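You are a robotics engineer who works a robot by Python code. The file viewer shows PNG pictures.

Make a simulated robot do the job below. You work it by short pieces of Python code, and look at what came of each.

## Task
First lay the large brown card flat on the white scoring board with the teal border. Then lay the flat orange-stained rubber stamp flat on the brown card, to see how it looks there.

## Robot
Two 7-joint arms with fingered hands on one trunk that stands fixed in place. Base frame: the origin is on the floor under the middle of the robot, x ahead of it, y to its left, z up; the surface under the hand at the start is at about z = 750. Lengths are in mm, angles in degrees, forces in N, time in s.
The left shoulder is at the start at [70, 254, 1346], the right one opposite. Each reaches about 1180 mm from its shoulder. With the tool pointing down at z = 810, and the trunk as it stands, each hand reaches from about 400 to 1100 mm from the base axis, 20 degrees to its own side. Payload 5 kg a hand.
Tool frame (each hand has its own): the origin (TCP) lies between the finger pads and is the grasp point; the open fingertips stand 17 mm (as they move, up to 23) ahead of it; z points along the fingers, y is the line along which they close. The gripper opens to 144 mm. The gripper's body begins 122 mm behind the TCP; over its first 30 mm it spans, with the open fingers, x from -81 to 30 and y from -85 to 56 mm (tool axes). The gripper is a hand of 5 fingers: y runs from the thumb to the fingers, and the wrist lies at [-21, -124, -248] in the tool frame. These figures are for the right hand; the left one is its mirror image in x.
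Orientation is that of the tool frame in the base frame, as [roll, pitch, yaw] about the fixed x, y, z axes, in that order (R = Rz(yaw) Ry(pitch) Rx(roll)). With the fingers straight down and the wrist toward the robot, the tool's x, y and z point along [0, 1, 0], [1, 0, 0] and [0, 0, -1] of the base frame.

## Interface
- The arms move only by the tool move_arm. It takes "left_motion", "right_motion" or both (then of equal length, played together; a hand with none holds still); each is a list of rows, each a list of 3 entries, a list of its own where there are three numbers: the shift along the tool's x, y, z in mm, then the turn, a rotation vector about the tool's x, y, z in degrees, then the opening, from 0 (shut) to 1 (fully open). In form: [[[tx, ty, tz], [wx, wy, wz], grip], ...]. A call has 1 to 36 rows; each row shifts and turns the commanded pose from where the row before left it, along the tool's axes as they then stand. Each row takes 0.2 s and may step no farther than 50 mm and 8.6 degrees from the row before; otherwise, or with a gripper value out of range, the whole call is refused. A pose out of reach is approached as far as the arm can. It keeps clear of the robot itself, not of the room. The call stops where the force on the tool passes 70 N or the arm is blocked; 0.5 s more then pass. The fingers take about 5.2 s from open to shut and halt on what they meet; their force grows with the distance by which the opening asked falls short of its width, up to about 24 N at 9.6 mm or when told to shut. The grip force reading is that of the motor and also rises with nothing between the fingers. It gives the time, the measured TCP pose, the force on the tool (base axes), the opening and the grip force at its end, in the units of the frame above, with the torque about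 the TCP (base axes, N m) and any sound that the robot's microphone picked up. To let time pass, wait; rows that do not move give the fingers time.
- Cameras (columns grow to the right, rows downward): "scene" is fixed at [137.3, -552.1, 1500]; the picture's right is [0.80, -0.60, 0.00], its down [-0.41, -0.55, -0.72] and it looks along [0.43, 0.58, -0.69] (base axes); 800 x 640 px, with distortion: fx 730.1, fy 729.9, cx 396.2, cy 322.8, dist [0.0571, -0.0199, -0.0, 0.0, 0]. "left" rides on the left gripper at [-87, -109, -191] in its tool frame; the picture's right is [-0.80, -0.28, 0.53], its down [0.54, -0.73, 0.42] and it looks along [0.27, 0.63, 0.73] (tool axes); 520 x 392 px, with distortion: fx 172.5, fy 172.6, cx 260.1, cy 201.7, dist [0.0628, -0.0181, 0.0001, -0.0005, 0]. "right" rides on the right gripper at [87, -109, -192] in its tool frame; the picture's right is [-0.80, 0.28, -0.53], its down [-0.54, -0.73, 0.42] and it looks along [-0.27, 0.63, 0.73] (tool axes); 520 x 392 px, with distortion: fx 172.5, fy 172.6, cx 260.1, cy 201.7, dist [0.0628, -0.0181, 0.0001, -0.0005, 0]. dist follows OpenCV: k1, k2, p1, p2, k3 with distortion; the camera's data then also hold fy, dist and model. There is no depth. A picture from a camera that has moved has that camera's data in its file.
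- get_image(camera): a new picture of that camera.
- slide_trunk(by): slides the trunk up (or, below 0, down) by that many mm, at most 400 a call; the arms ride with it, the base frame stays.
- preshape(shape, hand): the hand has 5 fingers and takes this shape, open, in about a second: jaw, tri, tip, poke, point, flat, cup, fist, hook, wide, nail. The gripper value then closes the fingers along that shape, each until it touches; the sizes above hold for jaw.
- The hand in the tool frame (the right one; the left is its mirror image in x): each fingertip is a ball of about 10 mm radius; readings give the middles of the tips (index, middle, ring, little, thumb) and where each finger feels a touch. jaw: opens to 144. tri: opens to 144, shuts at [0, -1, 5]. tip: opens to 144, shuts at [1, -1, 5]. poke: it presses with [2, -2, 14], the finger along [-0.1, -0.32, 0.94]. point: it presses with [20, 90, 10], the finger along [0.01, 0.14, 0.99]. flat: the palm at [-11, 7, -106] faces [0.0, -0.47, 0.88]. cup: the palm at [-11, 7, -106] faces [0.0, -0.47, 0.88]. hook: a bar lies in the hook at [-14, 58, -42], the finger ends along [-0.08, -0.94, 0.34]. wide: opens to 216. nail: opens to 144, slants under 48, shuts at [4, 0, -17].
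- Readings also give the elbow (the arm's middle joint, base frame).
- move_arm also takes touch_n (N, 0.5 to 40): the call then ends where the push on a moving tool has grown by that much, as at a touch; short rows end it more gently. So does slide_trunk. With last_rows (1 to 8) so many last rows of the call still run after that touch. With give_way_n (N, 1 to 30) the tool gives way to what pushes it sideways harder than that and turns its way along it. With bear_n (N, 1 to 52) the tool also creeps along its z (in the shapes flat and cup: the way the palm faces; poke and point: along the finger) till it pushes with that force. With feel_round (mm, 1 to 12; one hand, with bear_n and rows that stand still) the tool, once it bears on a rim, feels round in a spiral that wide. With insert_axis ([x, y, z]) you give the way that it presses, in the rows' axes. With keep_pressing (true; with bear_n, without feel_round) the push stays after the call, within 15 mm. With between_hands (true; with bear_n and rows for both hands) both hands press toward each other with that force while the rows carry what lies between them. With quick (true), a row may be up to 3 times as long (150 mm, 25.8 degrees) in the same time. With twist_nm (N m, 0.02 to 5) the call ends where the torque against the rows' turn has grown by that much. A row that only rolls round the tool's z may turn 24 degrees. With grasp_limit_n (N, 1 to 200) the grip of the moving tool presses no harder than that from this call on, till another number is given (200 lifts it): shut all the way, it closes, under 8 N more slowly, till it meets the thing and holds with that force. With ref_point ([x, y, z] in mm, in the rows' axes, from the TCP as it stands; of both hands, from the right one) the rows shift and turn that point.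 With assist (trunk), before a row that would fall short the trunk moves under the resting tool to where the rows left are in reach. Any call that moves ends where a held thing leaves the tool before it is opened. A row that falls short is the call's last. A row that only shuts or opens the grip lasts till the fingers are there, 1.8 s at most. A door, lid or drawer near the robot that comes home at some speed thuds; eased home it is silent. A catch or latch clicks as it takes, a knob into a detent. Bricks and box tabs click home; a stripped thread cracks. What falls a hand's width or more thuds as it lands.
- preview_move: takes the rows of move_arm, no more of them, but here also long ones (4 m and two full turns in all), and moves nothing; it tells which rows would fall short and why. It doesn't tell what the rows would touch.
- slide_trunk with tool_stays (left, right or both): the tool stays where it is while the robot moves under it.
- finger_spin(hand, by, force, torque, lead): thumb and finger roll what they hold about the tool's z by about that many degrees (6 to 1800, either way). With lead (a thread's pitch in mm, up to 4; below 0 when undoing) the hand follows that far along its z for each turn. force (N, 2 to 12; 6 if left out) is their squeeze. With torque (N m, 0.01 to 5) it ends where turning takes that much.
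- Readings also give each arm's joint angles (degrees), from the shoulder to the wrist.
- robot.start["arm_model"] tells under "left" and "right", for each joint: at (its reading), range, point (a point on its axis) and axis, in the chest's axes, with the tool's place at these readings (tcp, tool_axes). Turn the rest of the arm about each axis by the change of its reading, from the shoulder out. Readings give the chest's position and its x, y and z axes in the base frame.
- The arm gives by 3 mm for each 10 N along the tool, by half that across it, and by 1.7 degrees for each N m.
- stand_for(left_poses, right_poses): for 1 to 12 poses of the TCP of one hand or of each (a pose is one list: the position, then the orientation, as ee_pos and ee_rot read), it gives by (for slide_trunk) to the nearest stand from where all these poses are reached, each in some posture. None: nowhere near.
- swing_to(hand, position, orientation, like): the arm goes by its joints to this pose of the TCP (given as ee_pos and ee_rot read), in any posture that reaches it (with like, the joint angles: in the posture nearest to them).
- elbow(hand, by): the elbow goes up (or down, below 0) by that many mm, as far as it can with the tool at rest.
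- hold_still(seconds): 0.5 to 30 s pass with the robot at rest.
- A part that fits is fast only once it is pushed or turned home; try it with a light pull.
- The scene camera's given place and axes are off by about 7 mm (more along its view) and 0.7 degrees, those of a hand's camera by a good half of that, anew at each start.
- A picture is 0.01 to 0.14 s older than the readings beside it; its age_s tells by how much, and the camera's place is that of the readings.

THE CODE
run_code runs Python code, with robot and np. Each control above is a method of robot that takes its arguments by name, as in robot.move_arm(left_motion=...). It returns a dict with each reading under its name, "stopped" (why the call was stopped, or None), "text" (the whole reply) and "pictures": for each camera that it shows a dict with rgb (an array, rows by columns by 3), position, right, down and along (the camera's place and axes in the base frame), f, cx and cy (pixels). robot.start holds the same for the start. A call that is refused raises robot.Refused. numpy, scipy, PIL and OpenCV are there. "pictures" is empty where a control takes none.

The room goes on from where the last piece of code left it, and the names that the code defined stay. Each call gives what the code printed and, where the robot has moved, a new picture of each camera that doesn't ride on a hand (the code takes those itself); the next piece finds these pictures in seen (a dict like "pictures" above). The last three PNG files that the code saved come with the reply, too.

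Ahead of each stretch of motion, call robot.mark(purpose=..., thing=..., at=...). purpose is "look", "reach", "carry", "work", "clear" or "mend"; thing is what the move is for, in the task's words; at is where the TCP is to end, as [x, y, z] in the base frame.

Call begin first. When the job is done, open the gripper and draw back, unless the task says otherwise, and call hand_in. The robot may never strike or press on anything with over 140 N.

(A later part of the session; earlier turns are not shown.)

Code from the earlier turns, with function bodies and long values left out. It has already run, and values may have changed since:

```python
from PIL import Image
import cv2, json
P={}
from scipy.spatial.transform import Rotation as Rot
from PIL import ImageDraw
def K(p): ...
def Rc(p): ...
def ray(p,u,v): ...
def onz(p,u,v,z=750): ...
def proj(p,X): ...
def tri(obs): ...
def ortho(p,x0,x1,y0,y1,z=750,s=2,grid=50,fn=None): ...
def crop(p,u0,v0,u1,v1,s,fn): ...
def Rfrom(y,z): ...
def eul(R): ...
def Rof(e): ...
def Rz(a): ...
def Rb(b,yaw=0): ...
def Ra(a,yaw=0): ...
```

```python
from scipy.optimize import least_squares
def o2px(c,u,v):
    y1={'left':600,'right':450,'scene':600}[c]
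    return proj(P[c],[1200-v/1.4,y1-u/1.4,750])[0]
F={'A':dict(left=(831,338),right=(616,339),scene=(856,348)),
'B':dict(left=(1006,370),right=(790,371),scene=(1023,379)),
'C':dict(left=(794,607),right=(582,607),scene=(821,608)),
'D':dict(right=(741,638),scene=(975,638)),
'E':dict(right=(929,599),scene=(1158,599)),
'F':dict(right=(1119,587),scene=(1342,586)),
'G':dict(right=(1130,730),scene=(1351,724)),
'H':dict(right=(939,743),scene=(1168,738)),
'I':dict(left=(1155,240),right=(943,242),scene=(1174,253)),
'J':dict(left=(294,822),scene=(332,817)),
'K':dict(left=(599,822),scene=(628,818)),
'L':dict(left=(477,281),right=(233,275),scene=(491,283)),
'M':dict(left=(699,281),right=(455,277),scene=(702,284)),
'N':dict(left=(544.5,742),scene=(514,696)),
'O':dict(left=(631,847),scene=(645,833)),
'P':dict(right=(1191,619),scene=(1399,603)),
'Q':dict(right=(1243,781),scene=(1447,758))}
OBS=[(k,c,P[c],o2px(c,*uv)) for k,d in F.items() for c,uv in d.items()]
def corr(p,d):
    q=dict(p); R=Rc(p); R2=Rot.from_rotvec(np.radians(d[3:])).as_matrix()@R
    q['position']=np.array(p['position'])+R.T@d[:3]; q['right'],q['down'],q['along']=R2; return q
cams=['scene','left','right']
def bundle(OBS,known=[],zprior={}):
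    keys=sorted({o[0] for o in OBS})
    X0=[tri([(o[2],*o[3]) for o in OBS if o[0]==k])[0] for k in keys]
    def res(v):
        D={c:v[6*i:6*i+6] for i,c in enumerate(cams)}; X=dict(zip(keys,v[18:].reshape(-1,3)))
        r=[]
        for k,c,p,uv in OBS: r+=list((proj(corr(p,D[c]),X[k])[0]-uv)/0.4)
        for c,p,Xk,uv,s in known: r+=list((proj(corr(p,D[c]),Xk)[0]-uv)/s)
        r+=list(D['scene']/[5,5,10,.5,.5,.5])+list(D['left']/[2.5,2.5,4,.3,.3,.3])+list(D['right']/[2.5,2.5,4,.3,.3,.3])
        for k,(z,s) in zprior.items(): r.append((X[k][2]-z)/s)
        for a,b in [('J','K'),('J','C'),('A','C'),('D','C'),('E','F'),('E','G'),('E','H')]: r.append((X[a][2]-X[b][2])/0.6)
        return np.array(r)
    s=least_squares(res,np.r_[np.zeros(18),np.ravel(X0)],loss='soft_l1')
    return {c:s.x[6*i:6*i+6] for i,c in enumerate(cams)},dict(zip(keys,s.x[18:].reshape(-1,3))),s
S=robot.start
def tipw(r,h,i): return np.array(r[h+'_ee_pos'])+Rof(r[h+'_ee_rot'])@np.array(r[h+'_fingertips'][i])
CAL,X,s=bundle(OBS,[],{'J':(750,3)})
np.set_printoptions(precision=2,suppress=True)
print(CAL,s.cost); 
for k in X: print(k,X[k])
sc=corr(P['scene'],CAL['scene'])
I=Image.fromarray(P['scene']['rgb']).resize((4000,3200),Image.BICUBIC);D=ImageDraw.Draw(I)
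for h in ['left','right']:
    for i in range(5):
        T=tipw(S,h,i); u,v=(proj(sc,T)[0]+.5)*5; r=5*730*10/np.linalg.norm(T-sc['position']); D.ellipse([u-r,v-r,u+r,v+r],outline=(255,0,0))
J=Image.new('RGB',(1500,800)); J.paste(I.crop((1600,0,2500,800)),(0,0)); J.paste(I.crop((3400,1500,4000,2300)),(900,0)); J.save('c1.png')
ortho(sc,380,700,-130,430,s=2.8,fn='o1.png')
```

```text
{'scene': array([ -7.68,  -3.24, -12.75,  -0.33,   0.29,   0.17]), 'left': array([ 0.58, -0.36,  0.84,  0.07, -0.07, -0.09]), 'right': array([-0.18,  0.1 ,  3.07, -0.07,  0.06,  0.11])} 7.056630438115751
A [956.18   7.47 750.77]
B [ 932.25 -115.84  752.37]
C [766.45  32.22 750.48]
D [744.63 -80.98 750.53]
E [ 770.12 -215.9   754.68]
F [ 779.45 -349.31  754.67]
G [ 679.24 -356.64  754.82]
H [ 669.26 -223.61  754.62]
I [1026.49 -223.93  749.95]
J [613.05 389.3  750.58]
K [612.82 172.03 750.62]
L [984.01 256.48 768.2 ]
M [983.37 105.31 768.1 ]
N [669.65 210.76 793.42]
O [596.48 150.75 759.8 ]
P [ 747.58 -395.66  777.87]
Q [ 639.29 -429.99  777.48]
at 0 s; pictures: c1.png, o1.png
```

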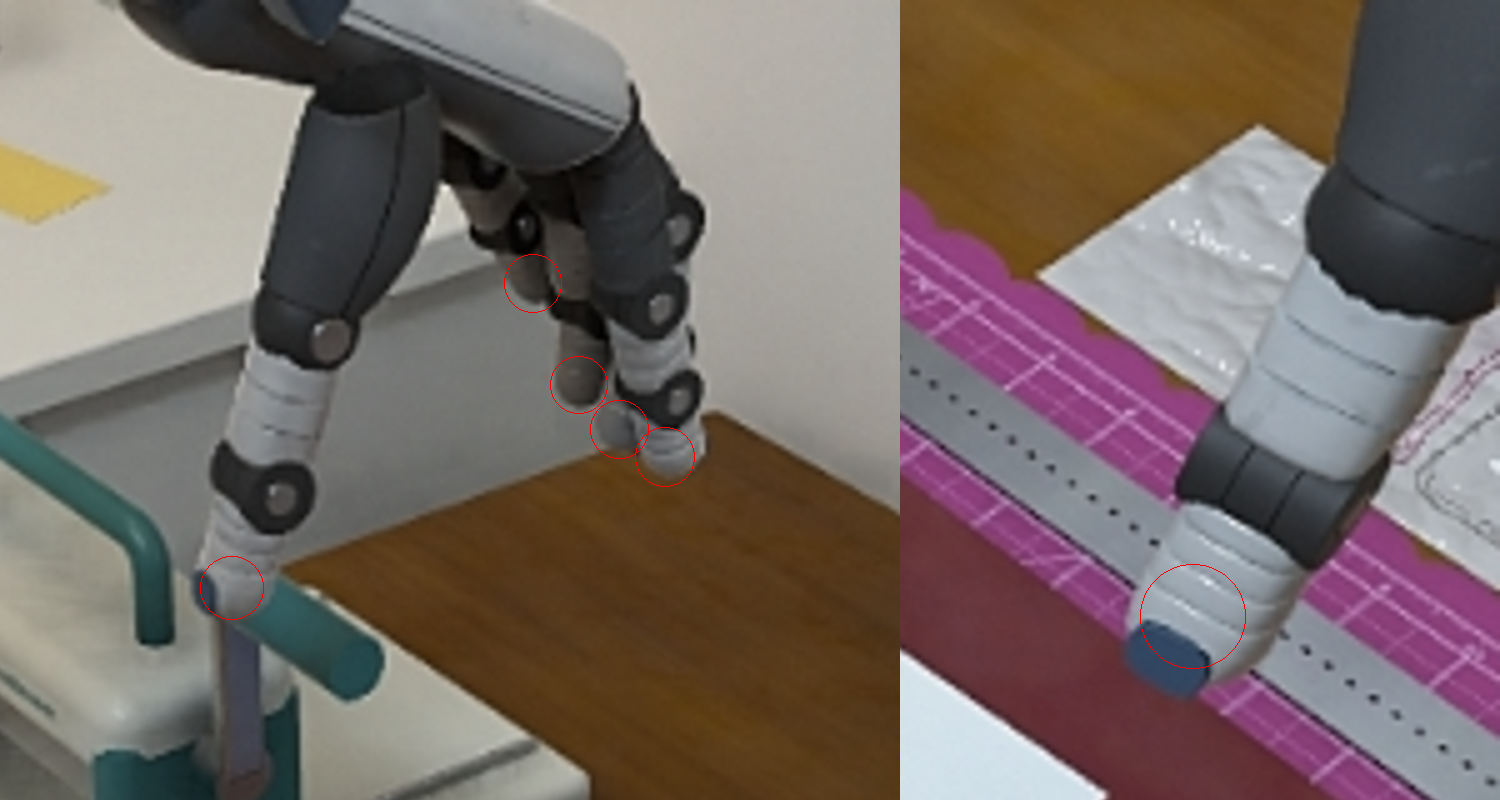

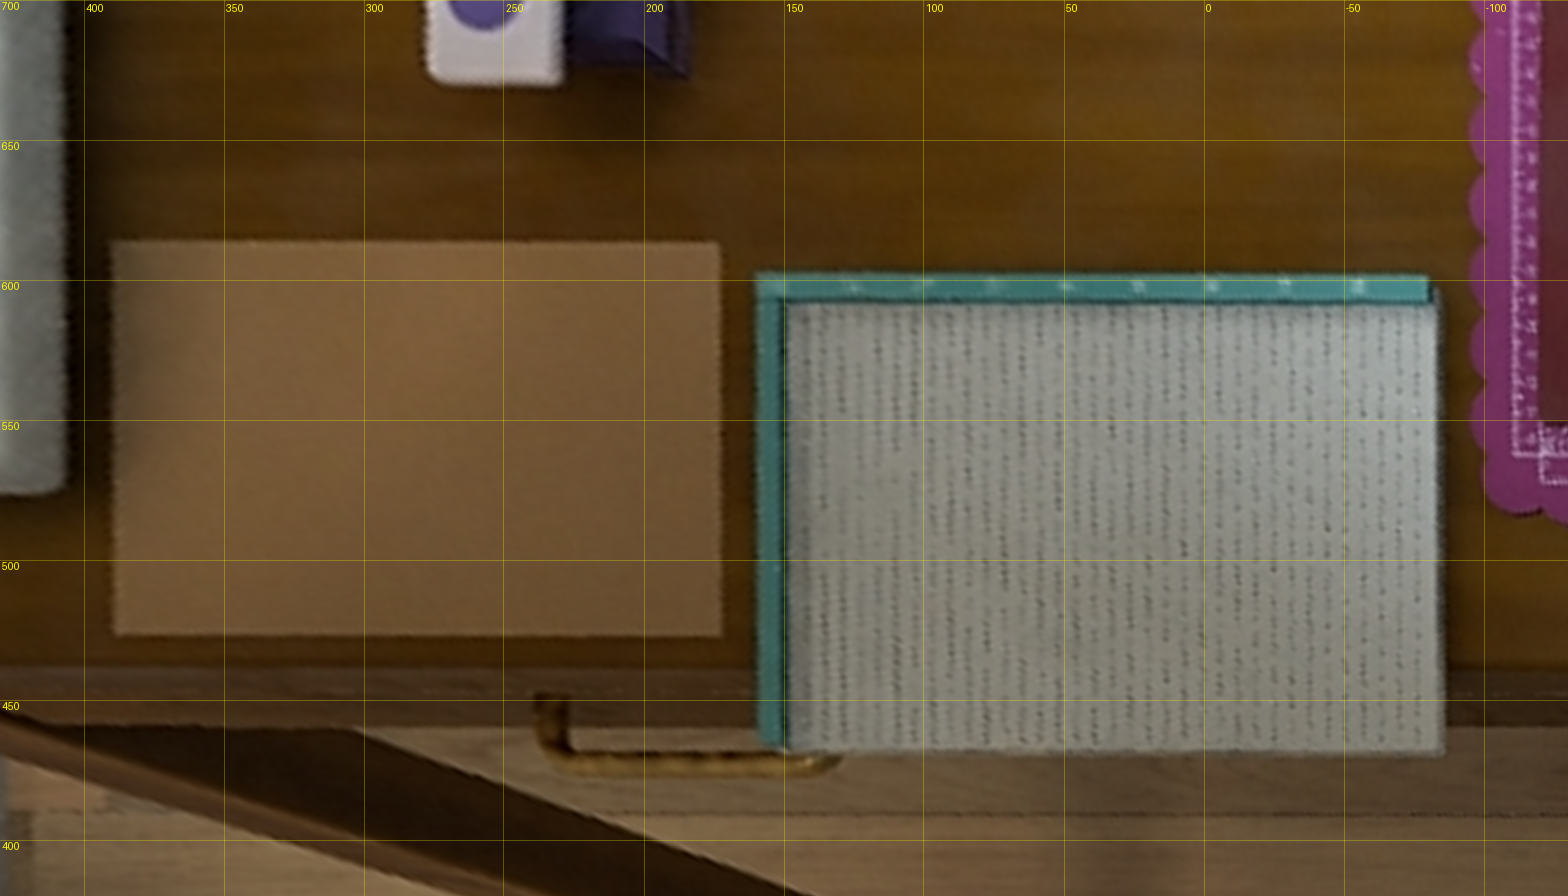

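```python
from scipy.spatial.transform import Slerp
lc=corr(P['left'],CAL['left'])
print('crank end',tri([(sc,391.5,133),(lc,706/2.5,672/2.5)]))
print('machine handle',tri([(sc,349,108),(lc,555/2.5,752/2.5)]))
def rows_from(p0,R0,poses):
    rows=[];p=np.array(p0,float);R=R0
    for q,Q,g in poses:
        rows.append([list(map(float,R.T@(np.array(q)-p))),list(map(float,Rot.from_matrix(R.T@Q).as_rotvec(degrees=True))),float(g)])
        p=np.array(q,float);R=Q
    return rows
def pose(r,h): return np.array(r[h+'_ee_pos']),Rof(r[h+'_ee_rot'])
def ease(t): return t*t*(3-2*t)
def lin(p0,R0,g0,p1,R1,g1,n,e=True):
    sl=Slerp([0,1],Rot.from_matrix([R0,R1])); out=[]
    for i in range(1,n+1):
        t=i/n; s=ease(t) if e else t
        out.append((np.array(p0)*(1-s)+np.array(p1)*s,sl(s).as_matrix(),g0+(g1-g0)*t))
    return out
def ftip(g): return np.array([3.6,10+72*g,5.8])   # middle between index and middle tips, left hand
def tcp_for(tip,R,g): return np.array(tip,float)-R@ftip(g)
p0,R0=pose(S,'left')
for dz in [0,100,150,200,250]:
  for yaw in [0,-15,-30]:
    up=np.array([0,0,dz])
    W=[(tcp_for([600,270,900],Rb(25,yaw/2),1)+up,Rb(25,yaw/2),1),
       (tcp_for([530,281,761],Rb(45,yaw),1)+up,Rb(45,yaw),1),
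       (tcp_for([472,281,761],Rb(45,yaw),1)+up,Rb(45,yaw),1),
       (tcp_for([443,281,761],Rb(88,yaw),0)+up,Rb(88,yaw),0),
       (tcp_for([430,281,795],Rb(88,yaw),0)+up,Rb(88,yaw),0),
       (tcp_for([412,28,795],Rb(88,yaw),0)+up,Rb(88,yaw),0),
       (tcp_for([412,28,767],Rb(88,yaw),0)+up,Rb(88,yaw),0),
       (tcp_for([468,28,767],Rb(45,yaw),1)+up,Rb(45,yaw),1),
       (tcp_for([525,28,767],Rb(45,yaw),1)+up,Rb(45,yaw),1)]
    r=robot.preview_move(left_motion=rows_from(p0,R0,W))
    print(dz,yaw,r['text'][:600])
```

```text
crank end (array([747.49, 303.62, 925.99]), [1.0, 1.0])
machine handle (array([751.72, 431.  , 914.92]), [0.0, 0.0])
0 0 every row is in reach
left fingertips at the last pose, as now bent (base frame): [[522.0, 16.0, 769.0], [524.0, 41.0, 769.0], [520.0, 64.0, 773.0], [499.0, 86.0, 790.0], [405.0, 25.0, 654.0]]
0 -15 every row is in reach
left fingertips at the last pose, as now bent (base frame): [[519.0, 17.0, 769.0], [527.0, 41.0, 769.0], [530.0, 64.0, 773.0], [515.0, 91.0, 790.0], [408.0, 56.0, 654.0]]
0 -30 every row is in reach
left fingertips at the last pose, as now bent (base frame): [[516.0, 19.0, 769.0], [530.0, 40.0, 769.0], [538.0, 61.0, 774.0], [531.0, 91.0, 791.0], [419.0, 85.0, 654.0]]
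100 0 left hand would fall short: row 1, 2 (row 1: joint 4 at its end (1 is at the shoulder); short by 44.0 mm and 4.0 degrees; another posture of the arm reaches the last pose; with assist the robot looks for a place from which the rows are in reach)
left fingertips at the last pose, as now bent (base frame): [[522.0, 16.0, 869.0], [524.0, 41.0, 869.0], [520.0, 64.0, 873.0], [499.0, 87.0, 890.0], [405.0, 25.0, 754.0]]
100 -15 left hand would fall short: row 1, 2 (row 1: joint 4 at its end (1 is at the shoulder); short by 34.0 mm and 3.0 degrees; another posture of the arm reaches the last pose; with assist the robot looks for a place from which the rows are in reach)
left fingertips at the last pose, as now bent (base frame): [[519.0, 17.0, 869.0], [527.0, 41.0, 869.0], [529.0, 64.0, 873.0], [515.0, 91.0, 890.0], [408.0, 56.0, 754.0]]
100 -30 left hand would fall short: row 1 (row 1: joint 4 at its end (1 is at the shoulder); short by 12.0 mm and 1.0 degrees; another posture of the arm reaches the last pose; with assist the robot looks for a place from which the rows are in reach)
left fingertips at the last pose, as now bent (base frame): [[516.0, 19.0, 869.0], [530.0, 40.0, 869.0], [538.0, 61.0, 874.0], [531.0, 91.0, 891.0], [419.0, 85.0, 754.0]]
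150 0 left hand would fall short: row 1, 2, 3, 4, 5, 6, 7, 8, 9 (row 1: joint 4 at its end (1 is at the shoulder); short by 63.0 mm and 6.0 degrees; another posture of the arm reaches the last pose; with assist the robot looks for a place from which the rows are in reach)
left fingertips at the last pose, as now bent (base frame): [[522.0, 17.0, 919.0], [524.0, 42.0, 919.0], [520.0, 65.0, 923.0], [499.0, 87.0, 940.0], [405.0, 25.0, 804.0]]
150 -15 left hand would fall short: row 1, 2 (row 1: joint 4 at its end (1 is at the shoulder); short by 56.0 mm and 5.0 degrees; another posture of the arm reaches the last pose; with assist the robot looks for a place from which the rows are in reach)
left fingertips at the last pose, as now bent (base frame): [[519.0, 17.0, 919.0], [527.0, 41.0, 919.0], [529.0, 64.0, 923.0], [515.0, 91.0, 940.0], [408.0, 56.0, 804.0]]
150 -30 left hand would fall short: row 1, 2 (row 1: joint 4 at its end (1 is at the shoulder); short by 41.0 mm and 5.0 degrees; another posture of the arm reaches the last pose; with assist the robot looks for a place from which the rows are in reach)
left fingertips at the last pose, as now bent (base frame): [[516.0, 19.0, 919.0], [530.0, 40.0, 919.0], [538.0, 62.0, 924.0], [531.0, 91.0, 941.0], [419.0, 85.0, 804.0]]
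200 0 left hand would fall short: row 1, 2, 3, 4, 5, 6, 7, 8, 9 (row 1: joint 4 at its end (1 is at the shoulder); short by 78.0 mm and 7.0 degrees; another posture of the arm reaches the last pose; with assist the robot looks for a place from which the rows are in reach)
left fingertips at the last pose, as now bent (base frame): [[522.0, 17.0, 969.0], [523.0, 42.0, 969.0], [520.0, 65.0, 973.0], [499.0, 87.0, 990.0], [405.0, 26.0, 854.0]]
200 -15 left hand would fall short: row 1, 2, 3, 4, 5, 6, 7, 8, 9 (row 1: joint 4 at its end (1 is at the shoulder); short by 71.0 mm and 6.0 degrees; another posture of the arm reaches the last pose; with assist the robot looks for a place from which the rows are in reach)
left fingertips at the last pose, as now bent (base frame): [[519.0, 17.0, 969.0], [527.0, 41.0, 969.0], [529.0, 64.0, 973.0], [515.0, 91.0, 990.0], [408.0, 56.0, 854.0]]
200 -30 left hand would fall short: row 1, 2 (row 1: joint 4 at its end (1 is at the shoulder); short by 58.0 mm and 6.0 degrees; another posture of the arm reaches the last pose; with assist the robot looks for a place from which the rows are in reach)
left fingertips at the last pose, as now bent (base frame): [[516.0, 19.0, 969.0], [530.0, 40.0, 969.0], [538.0, 62.0, 974.0], [531.0, 91.0, 991.0], [419.0, 85.0, 854.0]]
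250 0 left hand would fall short: row 1, 2, 3, 4, 5, 6, 7, 8, 9 (row 1: joint 4 at its end (1 is at the shoulder); short by 91.0 mm and 8.0 degrees; another posture of the arm reaches the last pose; with assist the robot looks for a place from which the rows are in reach)
left fingertips at the last pose, as now bent (base frame): [[522.0, 17.0, 1019.0], [523.0, 42.0, 1019.0], [520.0, 65.0, 1023.0], [499.0, 87.0, 1040.0], [405.0, 26.0, 904.0]]
250 -15 left hand would fall short: row 1, 2, 3, 4, 5, 6, 7, 8, 9 (row 1: joint 4 at its end (1 is at the shoulder); short by 85.0 mm and 7.0 degrees; another posture of the arm reaches the last pose; with assist the robot looks for a place from which the rows are in reach)
left fingertips at the last pose, as now bent (base frame): [[519.0, 18.0, 1019.0], [527.0, 41.0, 1019.0], [529.0, 64.0, 1023.0], [514.0, 91.0, 1040.0], [408.0, 56.0, 904.0]]
250 -30 left hand would fall short: row 1, 2, 3, 4, 5, 6, 7, 8, 9 (row 1: joint 4 at its end (1 is at the shoulder); short by 73.0 mm and 7.0 degrees; another posture of the arm reaches the last pose; with assist the robot looks for a place from which the rows are in reach)
left fingertips at the last pose, as now bent (base frame): [[516.0, 19.0, 1019.0], [530.0, 40.0, 1019.0], [538.0, 62.0, 1024.0], [531.0, 91.0, 1041.0], [419.0, 85.0, 904.0]]
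at 0 s; pictures: scene
```

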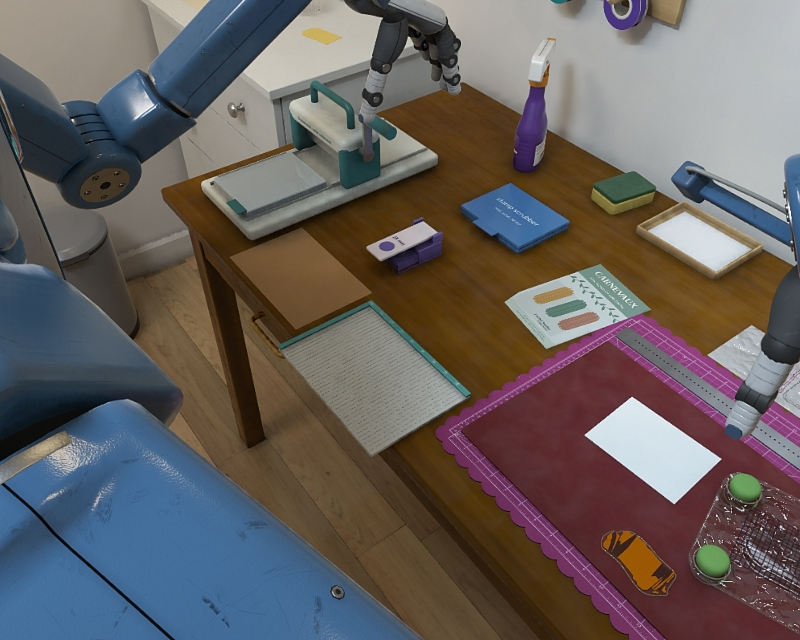

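```python
from scipy.interpolate import PchipInterpolator
def spline(W,n,e=True,w=None):
    W=np.array(W,float); w=np.ones(W.shape[1]) if w is None else np.array(w)
    d=np.r_[0,np.cumsum(np.linalg.norm(np.diff(W,axis=0)*w,axis=1))]; f=PchipInterpolator(d/d[-1],W)
    t=np.arange(1,n+1)/n
    return f(0.75*ease(t)+0.25*t if e else t)
YAW=-5
t0=p0+R0@ftip(1)
Wp=spline([list(t0)+[0,0],[715,288,978,9,-1],[595,282,925,29,-3],[532,281,850,45,YAW]],18)
poses=[(tcp_for(w[:3],Rb(w[3],w[4]),1),Rb(w[3],w[4]),1) for w in Wp]
rows=rows_from(p0,R0,poses)
for (q,Q,g),w,r in zip(poses,Wp,rows): print(w, 'thumb',q+Q@[0,-83,3], round(np.linalg.norm(r[0]),1),round(np.linalg.norm(r[1]),1))
for bb in [90,95,102]:
    yaw=YAW
    W=[(tcp_for([530,281,761],Rb(45,yaw),1),Rb(45,yaw),1),
       (tcp_for([472,281,761],Rb(45,yaw),1),Rb(45,yaw),1),
       (tcp_for([443,281,761],Rb(bb,yaw),0),Rb(bb,yaw),0),
       (tcp_for([430,281,795],Rb(bb,yaw),0),Rb(bb,yaw),0),
       (tcp_for([408,28,795],Rb(bb,yaw),0),Rb(bb,yaw),0),
       (tcp_for([408,28,767],Rb(bb,yaw),0),Rb(bb,yaw),0),
       (tcp_for([468,28,767],Rb(45,yaw),1),Rb(45,yaw),1),
       (tcp_for([525,28,767],Rb(45,yaw),1),Rb(45,yaw),1)]
    print(bb,robot.preview_move(left_motion=rows_from(p0,R0,poses+W))['text'])
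```

```text
[852.6  299.78 971.09   0.14  -0.02] thumb [687.6  296.24 973.49] 8.2 0.3
[839.74 298.48 972.79   0.47  -0.07] thumb [674.72 295.07 974.22] 13.0 0.3
[822.82 296.82 974.58   1.11  -0.14] thumb [657.79 293.63 974.19] 17.1 0.6
[802.54 294.9  976.13   2.13  -0.26] thumb [637.54 292.05 972.79] 20.4 1.0
[779.63 292.85 977.23   3.6   -0.42] thumb [614.76 290.46 969.66] 23.1 1.5
[754.79 290.81 977.82   5.5   -0.62] thumb [590.25 289.   964.8 ] 25.0 1.9
[728.69 288.89 977.99   7.75  -0.87] thumb [564.78 287.77 958.53] 26.2 2.3
[701.81 287.18 977.08  10.38  -1.14] thumb [538.97 286.83 950.1 ] 27.0 2.6
[674.09 285.53 970.03  14.14  -1.51] thumb [513.36 286.17 932.43] 29.7 3.8
[646.83 284.04 957.87  18.72  -1.95] thumb [489.63 285.79 907.58] 31.8 4.6
[621.54 282.86 943.1   23.54  -2.42] thumb [469.13 285.71 879.78] 31.6 4.8
[599.49 282.11 928.2   28.06  -2.9 ] thumb [452.57 285.94 853.06] 28.7 4.5
[581.05 281.7  913.66  32.04  -3.35] thumb [439.73 286.36 828.49] 25.3 4.0
[565.47 281.39 897.71  35.71  -3.79] thumb [429.91 286.76 803.68] 24.3 3.7
[552.8  281.17 881.99  38.95  -4.2 ] thumb [422.81 287.11 780.43] 22.1 3.3
[543.04 281.06 868.01  41.66  -4.55] thumb [418.02 287.4  760.43] 18.7 2.7
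[536.13 281.01 857.03  43.71  -4.83] thumb [415.05 287.62 745.03] 14.2 2.1
[532. 281. 850.  45.  -5.] thumb [413.49 287.75 735.31] 8.9 1.3
90 every row is in reach
left fingertips at the last pose, as now bent (base frame): [[521.0, 16.0, 769.0], [525.0, 41.0, 769.0], [523.0, 64.0, 774.0], [504.0, 88.0, 791.0], [405.0, 35.0, 654.0]]
95 every row is in reach
left fingertips at the last pose, as now bent (base frame): [[521.0, 16.0, 769.0], [525.0, 41.0, 769.0], [523.0, 64.0, 774.0], [504.0, 88.0, 791.0], [405.0, 35.0, 654.0]]
102 every row is in reach
left fingertips at the last pose, as now bent (base frame): [[521.0, 16.0, 769.0], [525.0, 41.0, 769.0], [523.0, 64.0, 774.0], [504.0, 88.0, 791.0], [405.0, 35.0, 654.0]]
at 0 s; pictures: scene
```

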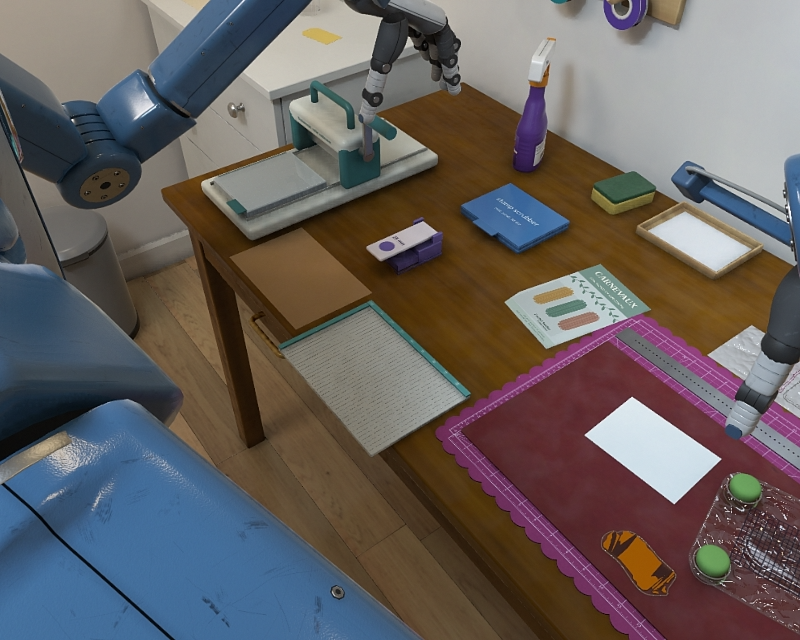

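```python
def show(r,h):
    print('t',r['clock'],'stopped',r['stopped'])
    for k in r:
        if k.startswith(h) or k in('chest position',) or 'sound' in k: print(' ',k,r[k])
def snap(c):
    p=robot.get_image(camera=c)['pictures'][c]; return p,corr(p,CAL[c])
def big(p,fn,s=2.5): Image.fromarray(p['rgb']).resize((int(p['rgb'].shape[1]*s),int(p['rgb'].shape[0]*s)),Image.BICUBIC).save(fn)
robot.mark(purpose='reach',thing='large brown card',at=list(map(float,tcp_for([530,281,761],Rb(45,YAW),1))))
r=robot.move_arm(left_motion=rows); show(r,'left'); print(poses[-1][0],eul(poses[-1][1]))
L1,l1=snap('left'); big(l1,'left.png')
```

```text
t 4.7 stopped None
  left_ee_pos [468.4, 284.1, 798.3]
  left_ee_rot [134.8, 0.0, 85.1]
  left_contact_force [0.8, 0.3, -0.6]
  left_ft_torque [0.03, -0.03, -0.01]
  left_width 143.9
  left_gripper_force 0.0
  left_shape jaw
  left_fingertips [[-8.9, 80.3, 5.2], [16.1, 81.9, 6.1], [39.3, 83.1, 0.1], [61.5, 80.4, -26.5], [-0.1, -82.6, 3.5]]
  left_joint angles [-42.8, 12.3, 3.0, 123.9, -7.9, 1.4, 19.0]
  left_elbow [-213.2, 354.8, 988.4]
  left joints allow a turn about the tool's z of [80.0, -20.0]
  chest position [2.9, -1.3, 1346.7]
[469.84 282.82 796.12] [135.   0.  85.]
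at 5 s; pictures: scene, left.png
```

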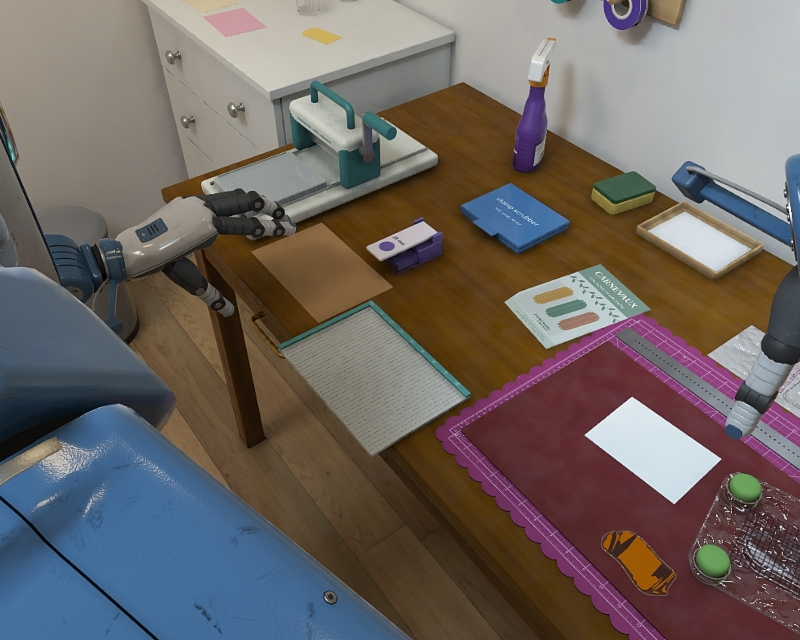

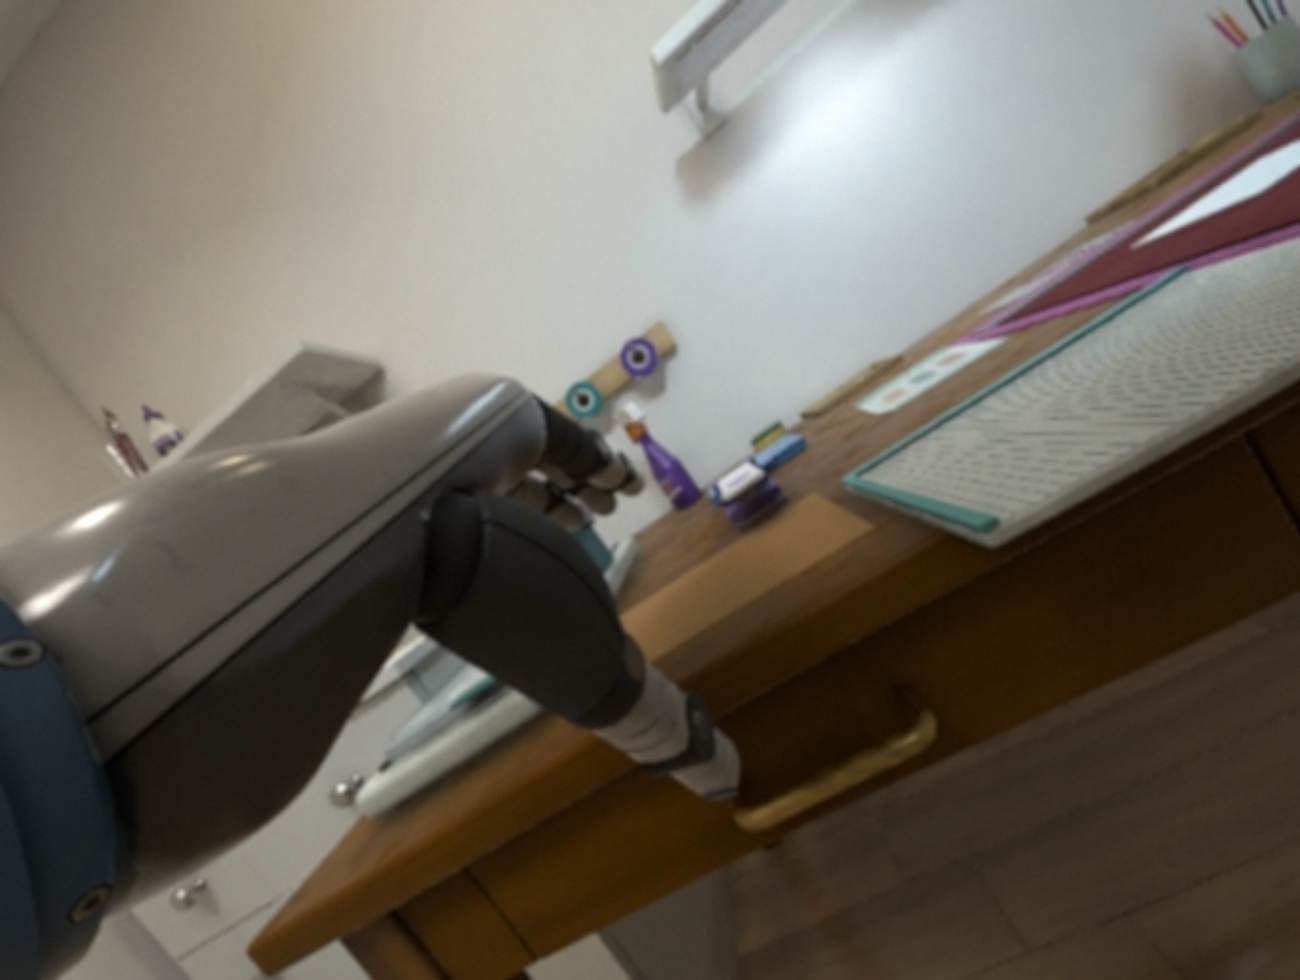

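```python
print(r['text'])
S1,s1=snap('scene')
ortho(s1,380,700,-130,430,s=2.8,fn='o1.png')
crop(S1,210,200,490,470,5,'c1.png')
crop(L1,270,160,430,350,7,'c2.png')
print('handle L',tri([(s1,252,320),(l1,745/2.5,822/2.5)]))
print('handle R',tri([(s1,280,355.5),(l1,925/2.5,735/2.5)]))
print('table corner',tri([(s1,161.5,189),(l1,248/2.5,948/2.5)]))
print('board corner',tri([(s1,278,349.5),(l1,994/2.5,538/2.5)]))
```

```text
clock: 4.7
left_ee_pos: [468.4, 284.1, 798.3]
left_ee_rot: [134.8, 0.0, 85.1]
left_contact_force: [0.8, 0.3, -0.6]
left_ft_torque: [0.03, -0.03, -0.01]
left_width: 143.9
left_gripper_force: 0.0
left_shape: jaw
left_fingertips: [[-8.9, 80.3, 5.2], [16.1, 81.9, 6.1], [39.3, 83.1, 0.1], [61.5, 80.4, -26.5], [-0.1, -82.6, 3.5]]
left_joint angles: [-42.8, 12.3, 3.0, 123.9, -7.9, 1.4, 19.0]
left_elbow: [-213.2, 354.8, 988.4]
right_ee_pos: [680.9, -405.1, 1017.8]
right_ee_rot: [-179.9, -0.3, 90.0]
right_contact_force: [0.0, -0.2, -0.4]
right_ft_torque: [-0.01, -0.01, 0.01]
right_width: 143.6
right_gripper_force: 0.1
right_shape: jaw
right_fingertips: [[8.5, 81.3, 5.5], [-16.1, 82.2, 6.3], [-38.9, 83.2, -0.4], [-61.0, 80.7, -25.9], [0.3, -82.6, 3.3]]
right_joint angles: [38.1, 68.8, -39.3, 118.8, -128.9, 70.8, -136.4]
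right_elbow: [206.2, -682.8, 1211.4]
left joints allow a turn about the tool's z of: [80.0, -20.0]
trunk travel left (down, up): [-444.0, 496.0]
chest position: [2.9, -1.3, 1346.7]
chest axes: [[1.0, 0.0, -0.0023], [0.0, 1.0, 0.0013], [0.0023, -0.0013, 1.0]]
handle L (array([464.21, 315.91, 665.57]), [0.3, 0.3])
handle R (array([458.42, 210.82, 669.86]), [0.2, 0.2])
table corner (array([466.73, 648.67, 748.42]), [0.7, 0.7])
board corner (array([429.61, 147.47, 754.08]), [0.6, 0.6])
at 5 s; pictures: o1.png, c1.png, c2.png
```

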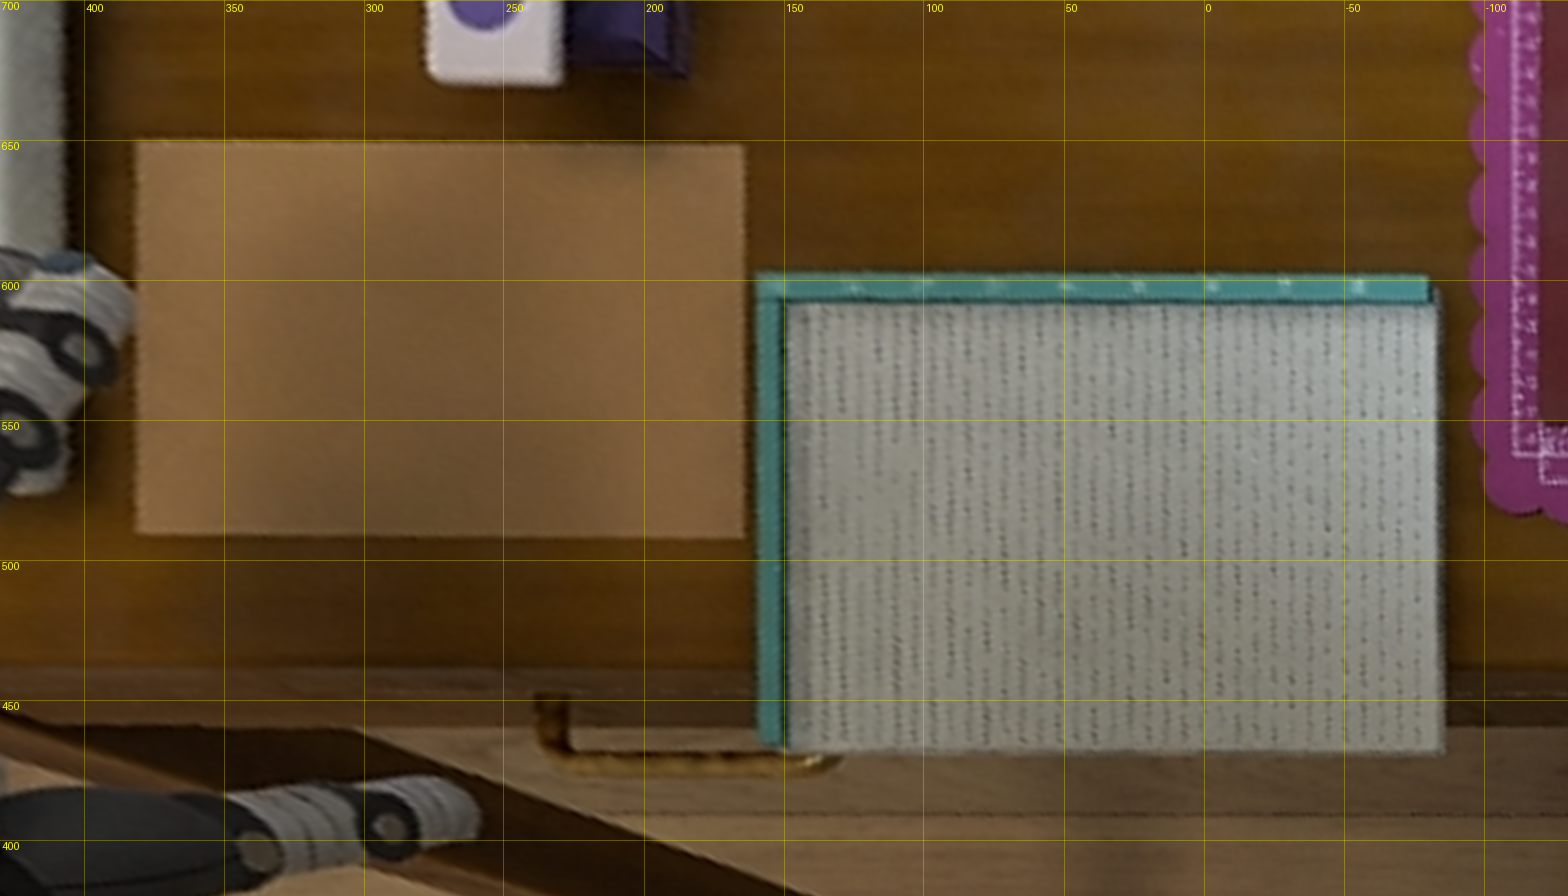

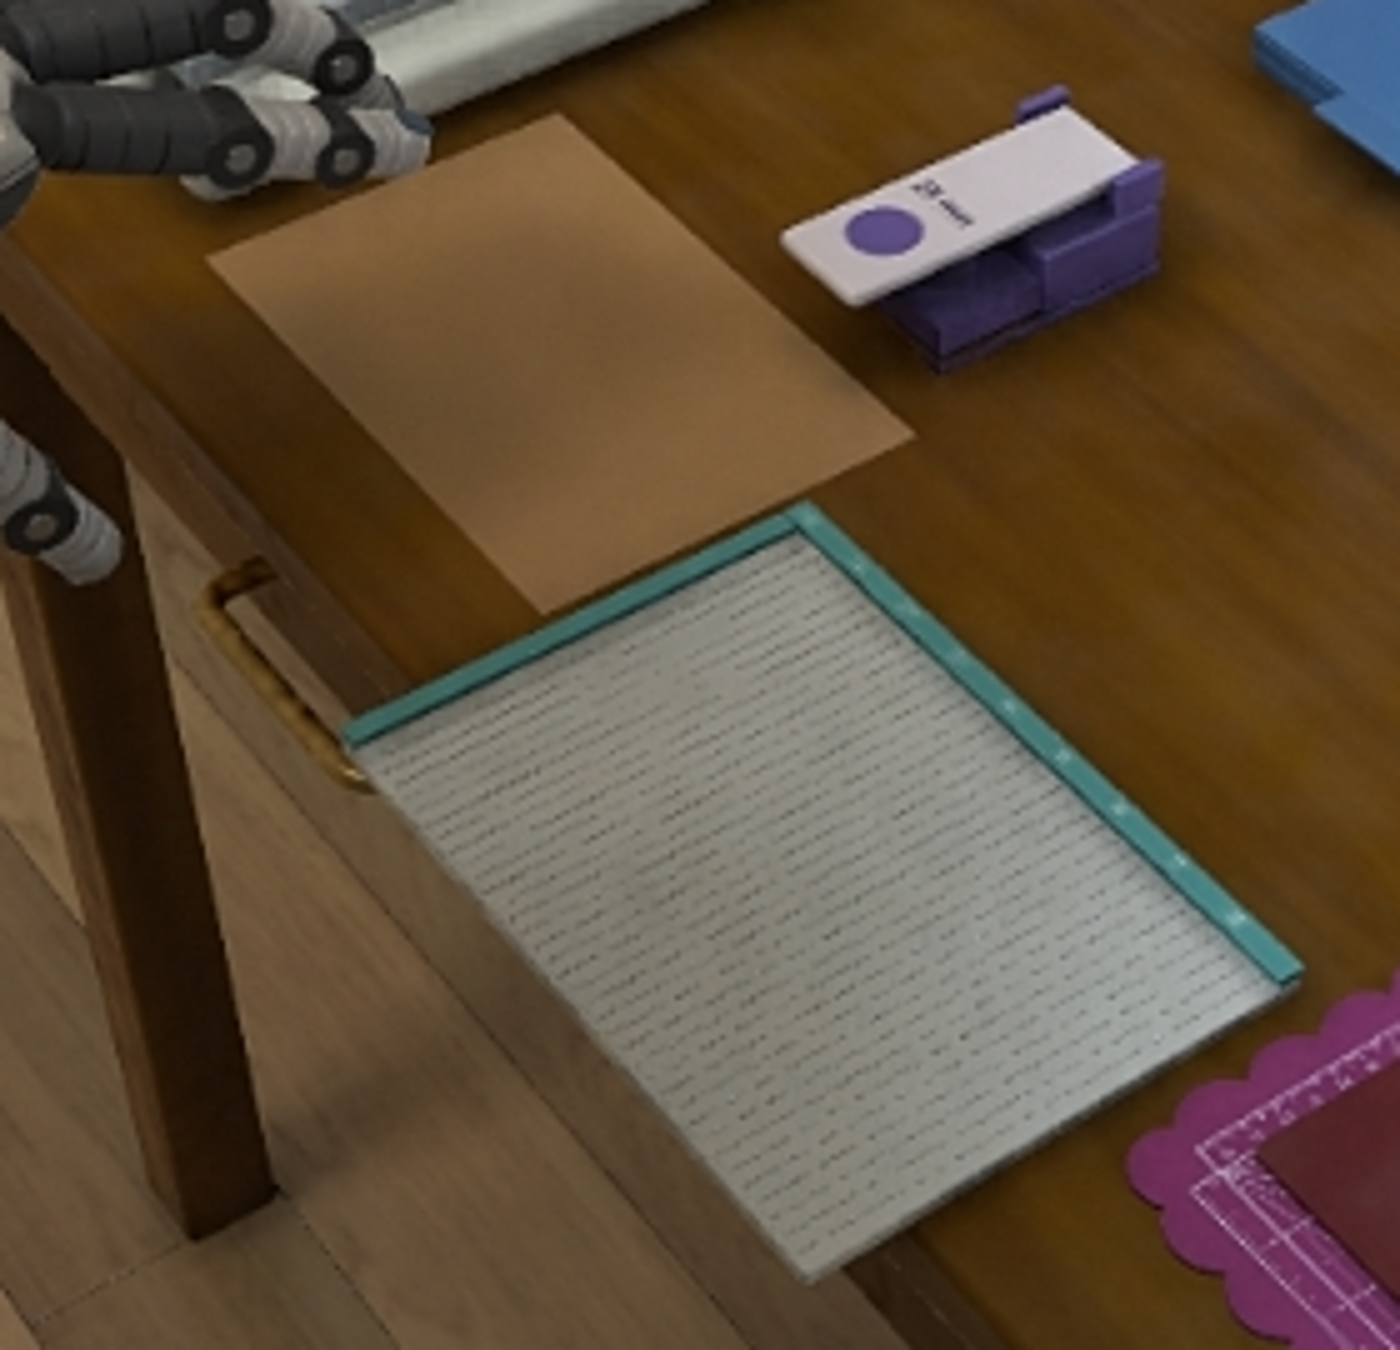

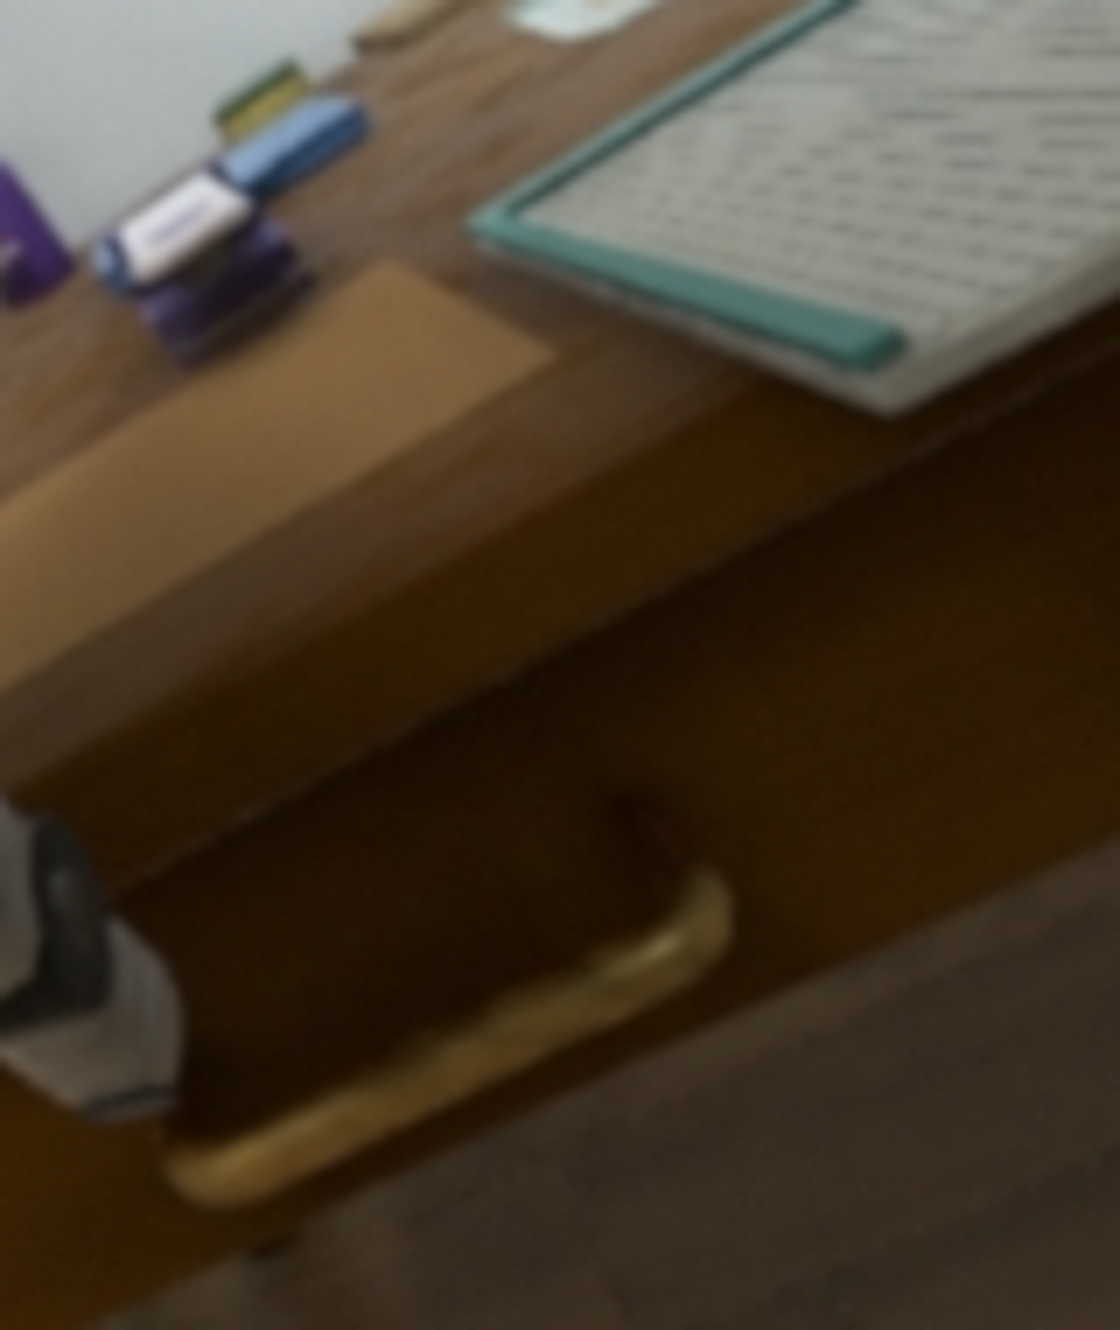

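```python
def tipnow(r): return (tipw(r,'left',0)+tipw(r,'left',1))/2
p,R=pose(r,'left'); t0=p+R@ftip(1)
Wp=spline([list(t0)+[45.2,YAW],[553,275,815,37,YAW],[562,273,772,34,YAW]],8)
poses=[(tcp_for(w[:3],Rb(w[3],w[4]),1),Rb(w[3],w[4]),1) for w in Wp]
for (q,Q,g),w in zip(poses,Wp): print(w, 'thumb',q+Q@[0,-83,3])
rows=rows_from(p,R,poses)
Rd=Rb(34,YAW)
pv=robot.preview_move(left_motion=rows_from(p,R,poses+[(tcp_for([562,273,760],Rd,1),Rd,1),(tcp_for([470,273,760],Rd,1),Rd,1),(tcp_for([443,273,761],Rb(93,YAW),0),Rb(93,YAW),0)]))['text'];print(pv)
if pv.startswith('every'):
    robot.mark(purpose='reach',thing='large brown card',at=list(map(float,tcp_for([562,273,760],Rd,1))))
    r=robot.move_arm(left_motion=rows); show(r,'left'); print(tipnow(r))
    S2,s2=snap('scene'); ortho(s2,380,700,-130,430,s=2.8,fn='o1.png')
    L2,l2=snap('left'); big(l2,'left.png')
```

```text
[534.   281.15 848.06  43.87  -5.  ] thumb [413.25 288.1  735.73]
[540.2  279.03 839.85  41.6   -5.  ] thumb [415.11 286.36 732.4 ]
[547.13 276.72 828.62  39.07  -5.  ] thumb [417.46 284.45 726.79]
[552.85 275.04 815.45  37.05  -5.  ] thumb [419.67 283.07 718.27]
[557.01 274.03 801.54  35.63  -5.  ] thumb [421.46 282.27 707.7 ]
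[560.   273.34 788.39  34.61  -5.  ] thumb [422.82 281.73 696.97]
[561.53 273.05 777.88  34.12  -5.  ] thumb [423.58 281.5  687.64]
[562. 273. 772.  34.  -5.] thumb [423.86 281.47 682.05]
every row is in reach
left fingertips at the last pose, as now bent (base frame): [[438.0, 260.0, 831.0], [441.0, 285.0, 832.0], [437.0, 309.0, 833.0], [412.0, 333.0, 829.0], [445.0, 269.0, 667.0]]
t 6.7 stopped None
  left_ee_pos [490.0, 275.2, 730.1]
  left_ee_rot [146.0, 0.1, 84.9]
  left_contact_force [0.0, 0.5, -0.4]
  left_ft_torque [0.01, -0.02, 0.01]
  left_width 143.9
  left_gripper_force 0.1
  left_shape jaw
  left_fingertips [[-8.9, 80.3, 5.2], [16.1, 81.9, 6.1], [39.3, 83.1, 0.1], [61.5, 80.4, -26.5], [-0.1, -82.6, 3.5]]
  left_joint angles [-36.4, 15.6, -1.5, 119.3, -6.4, -11.1, 19.2]
  left_elbow [-169.6, 379.9, 960.2]
  left joints allow a turn about the tool's z of [70.0, -20.0]
  chest position [3.3, -1.2, 1346.7]
[560.44 272.6  770.76]
at 7 s; pictures: scene, o1.png, left.png
```

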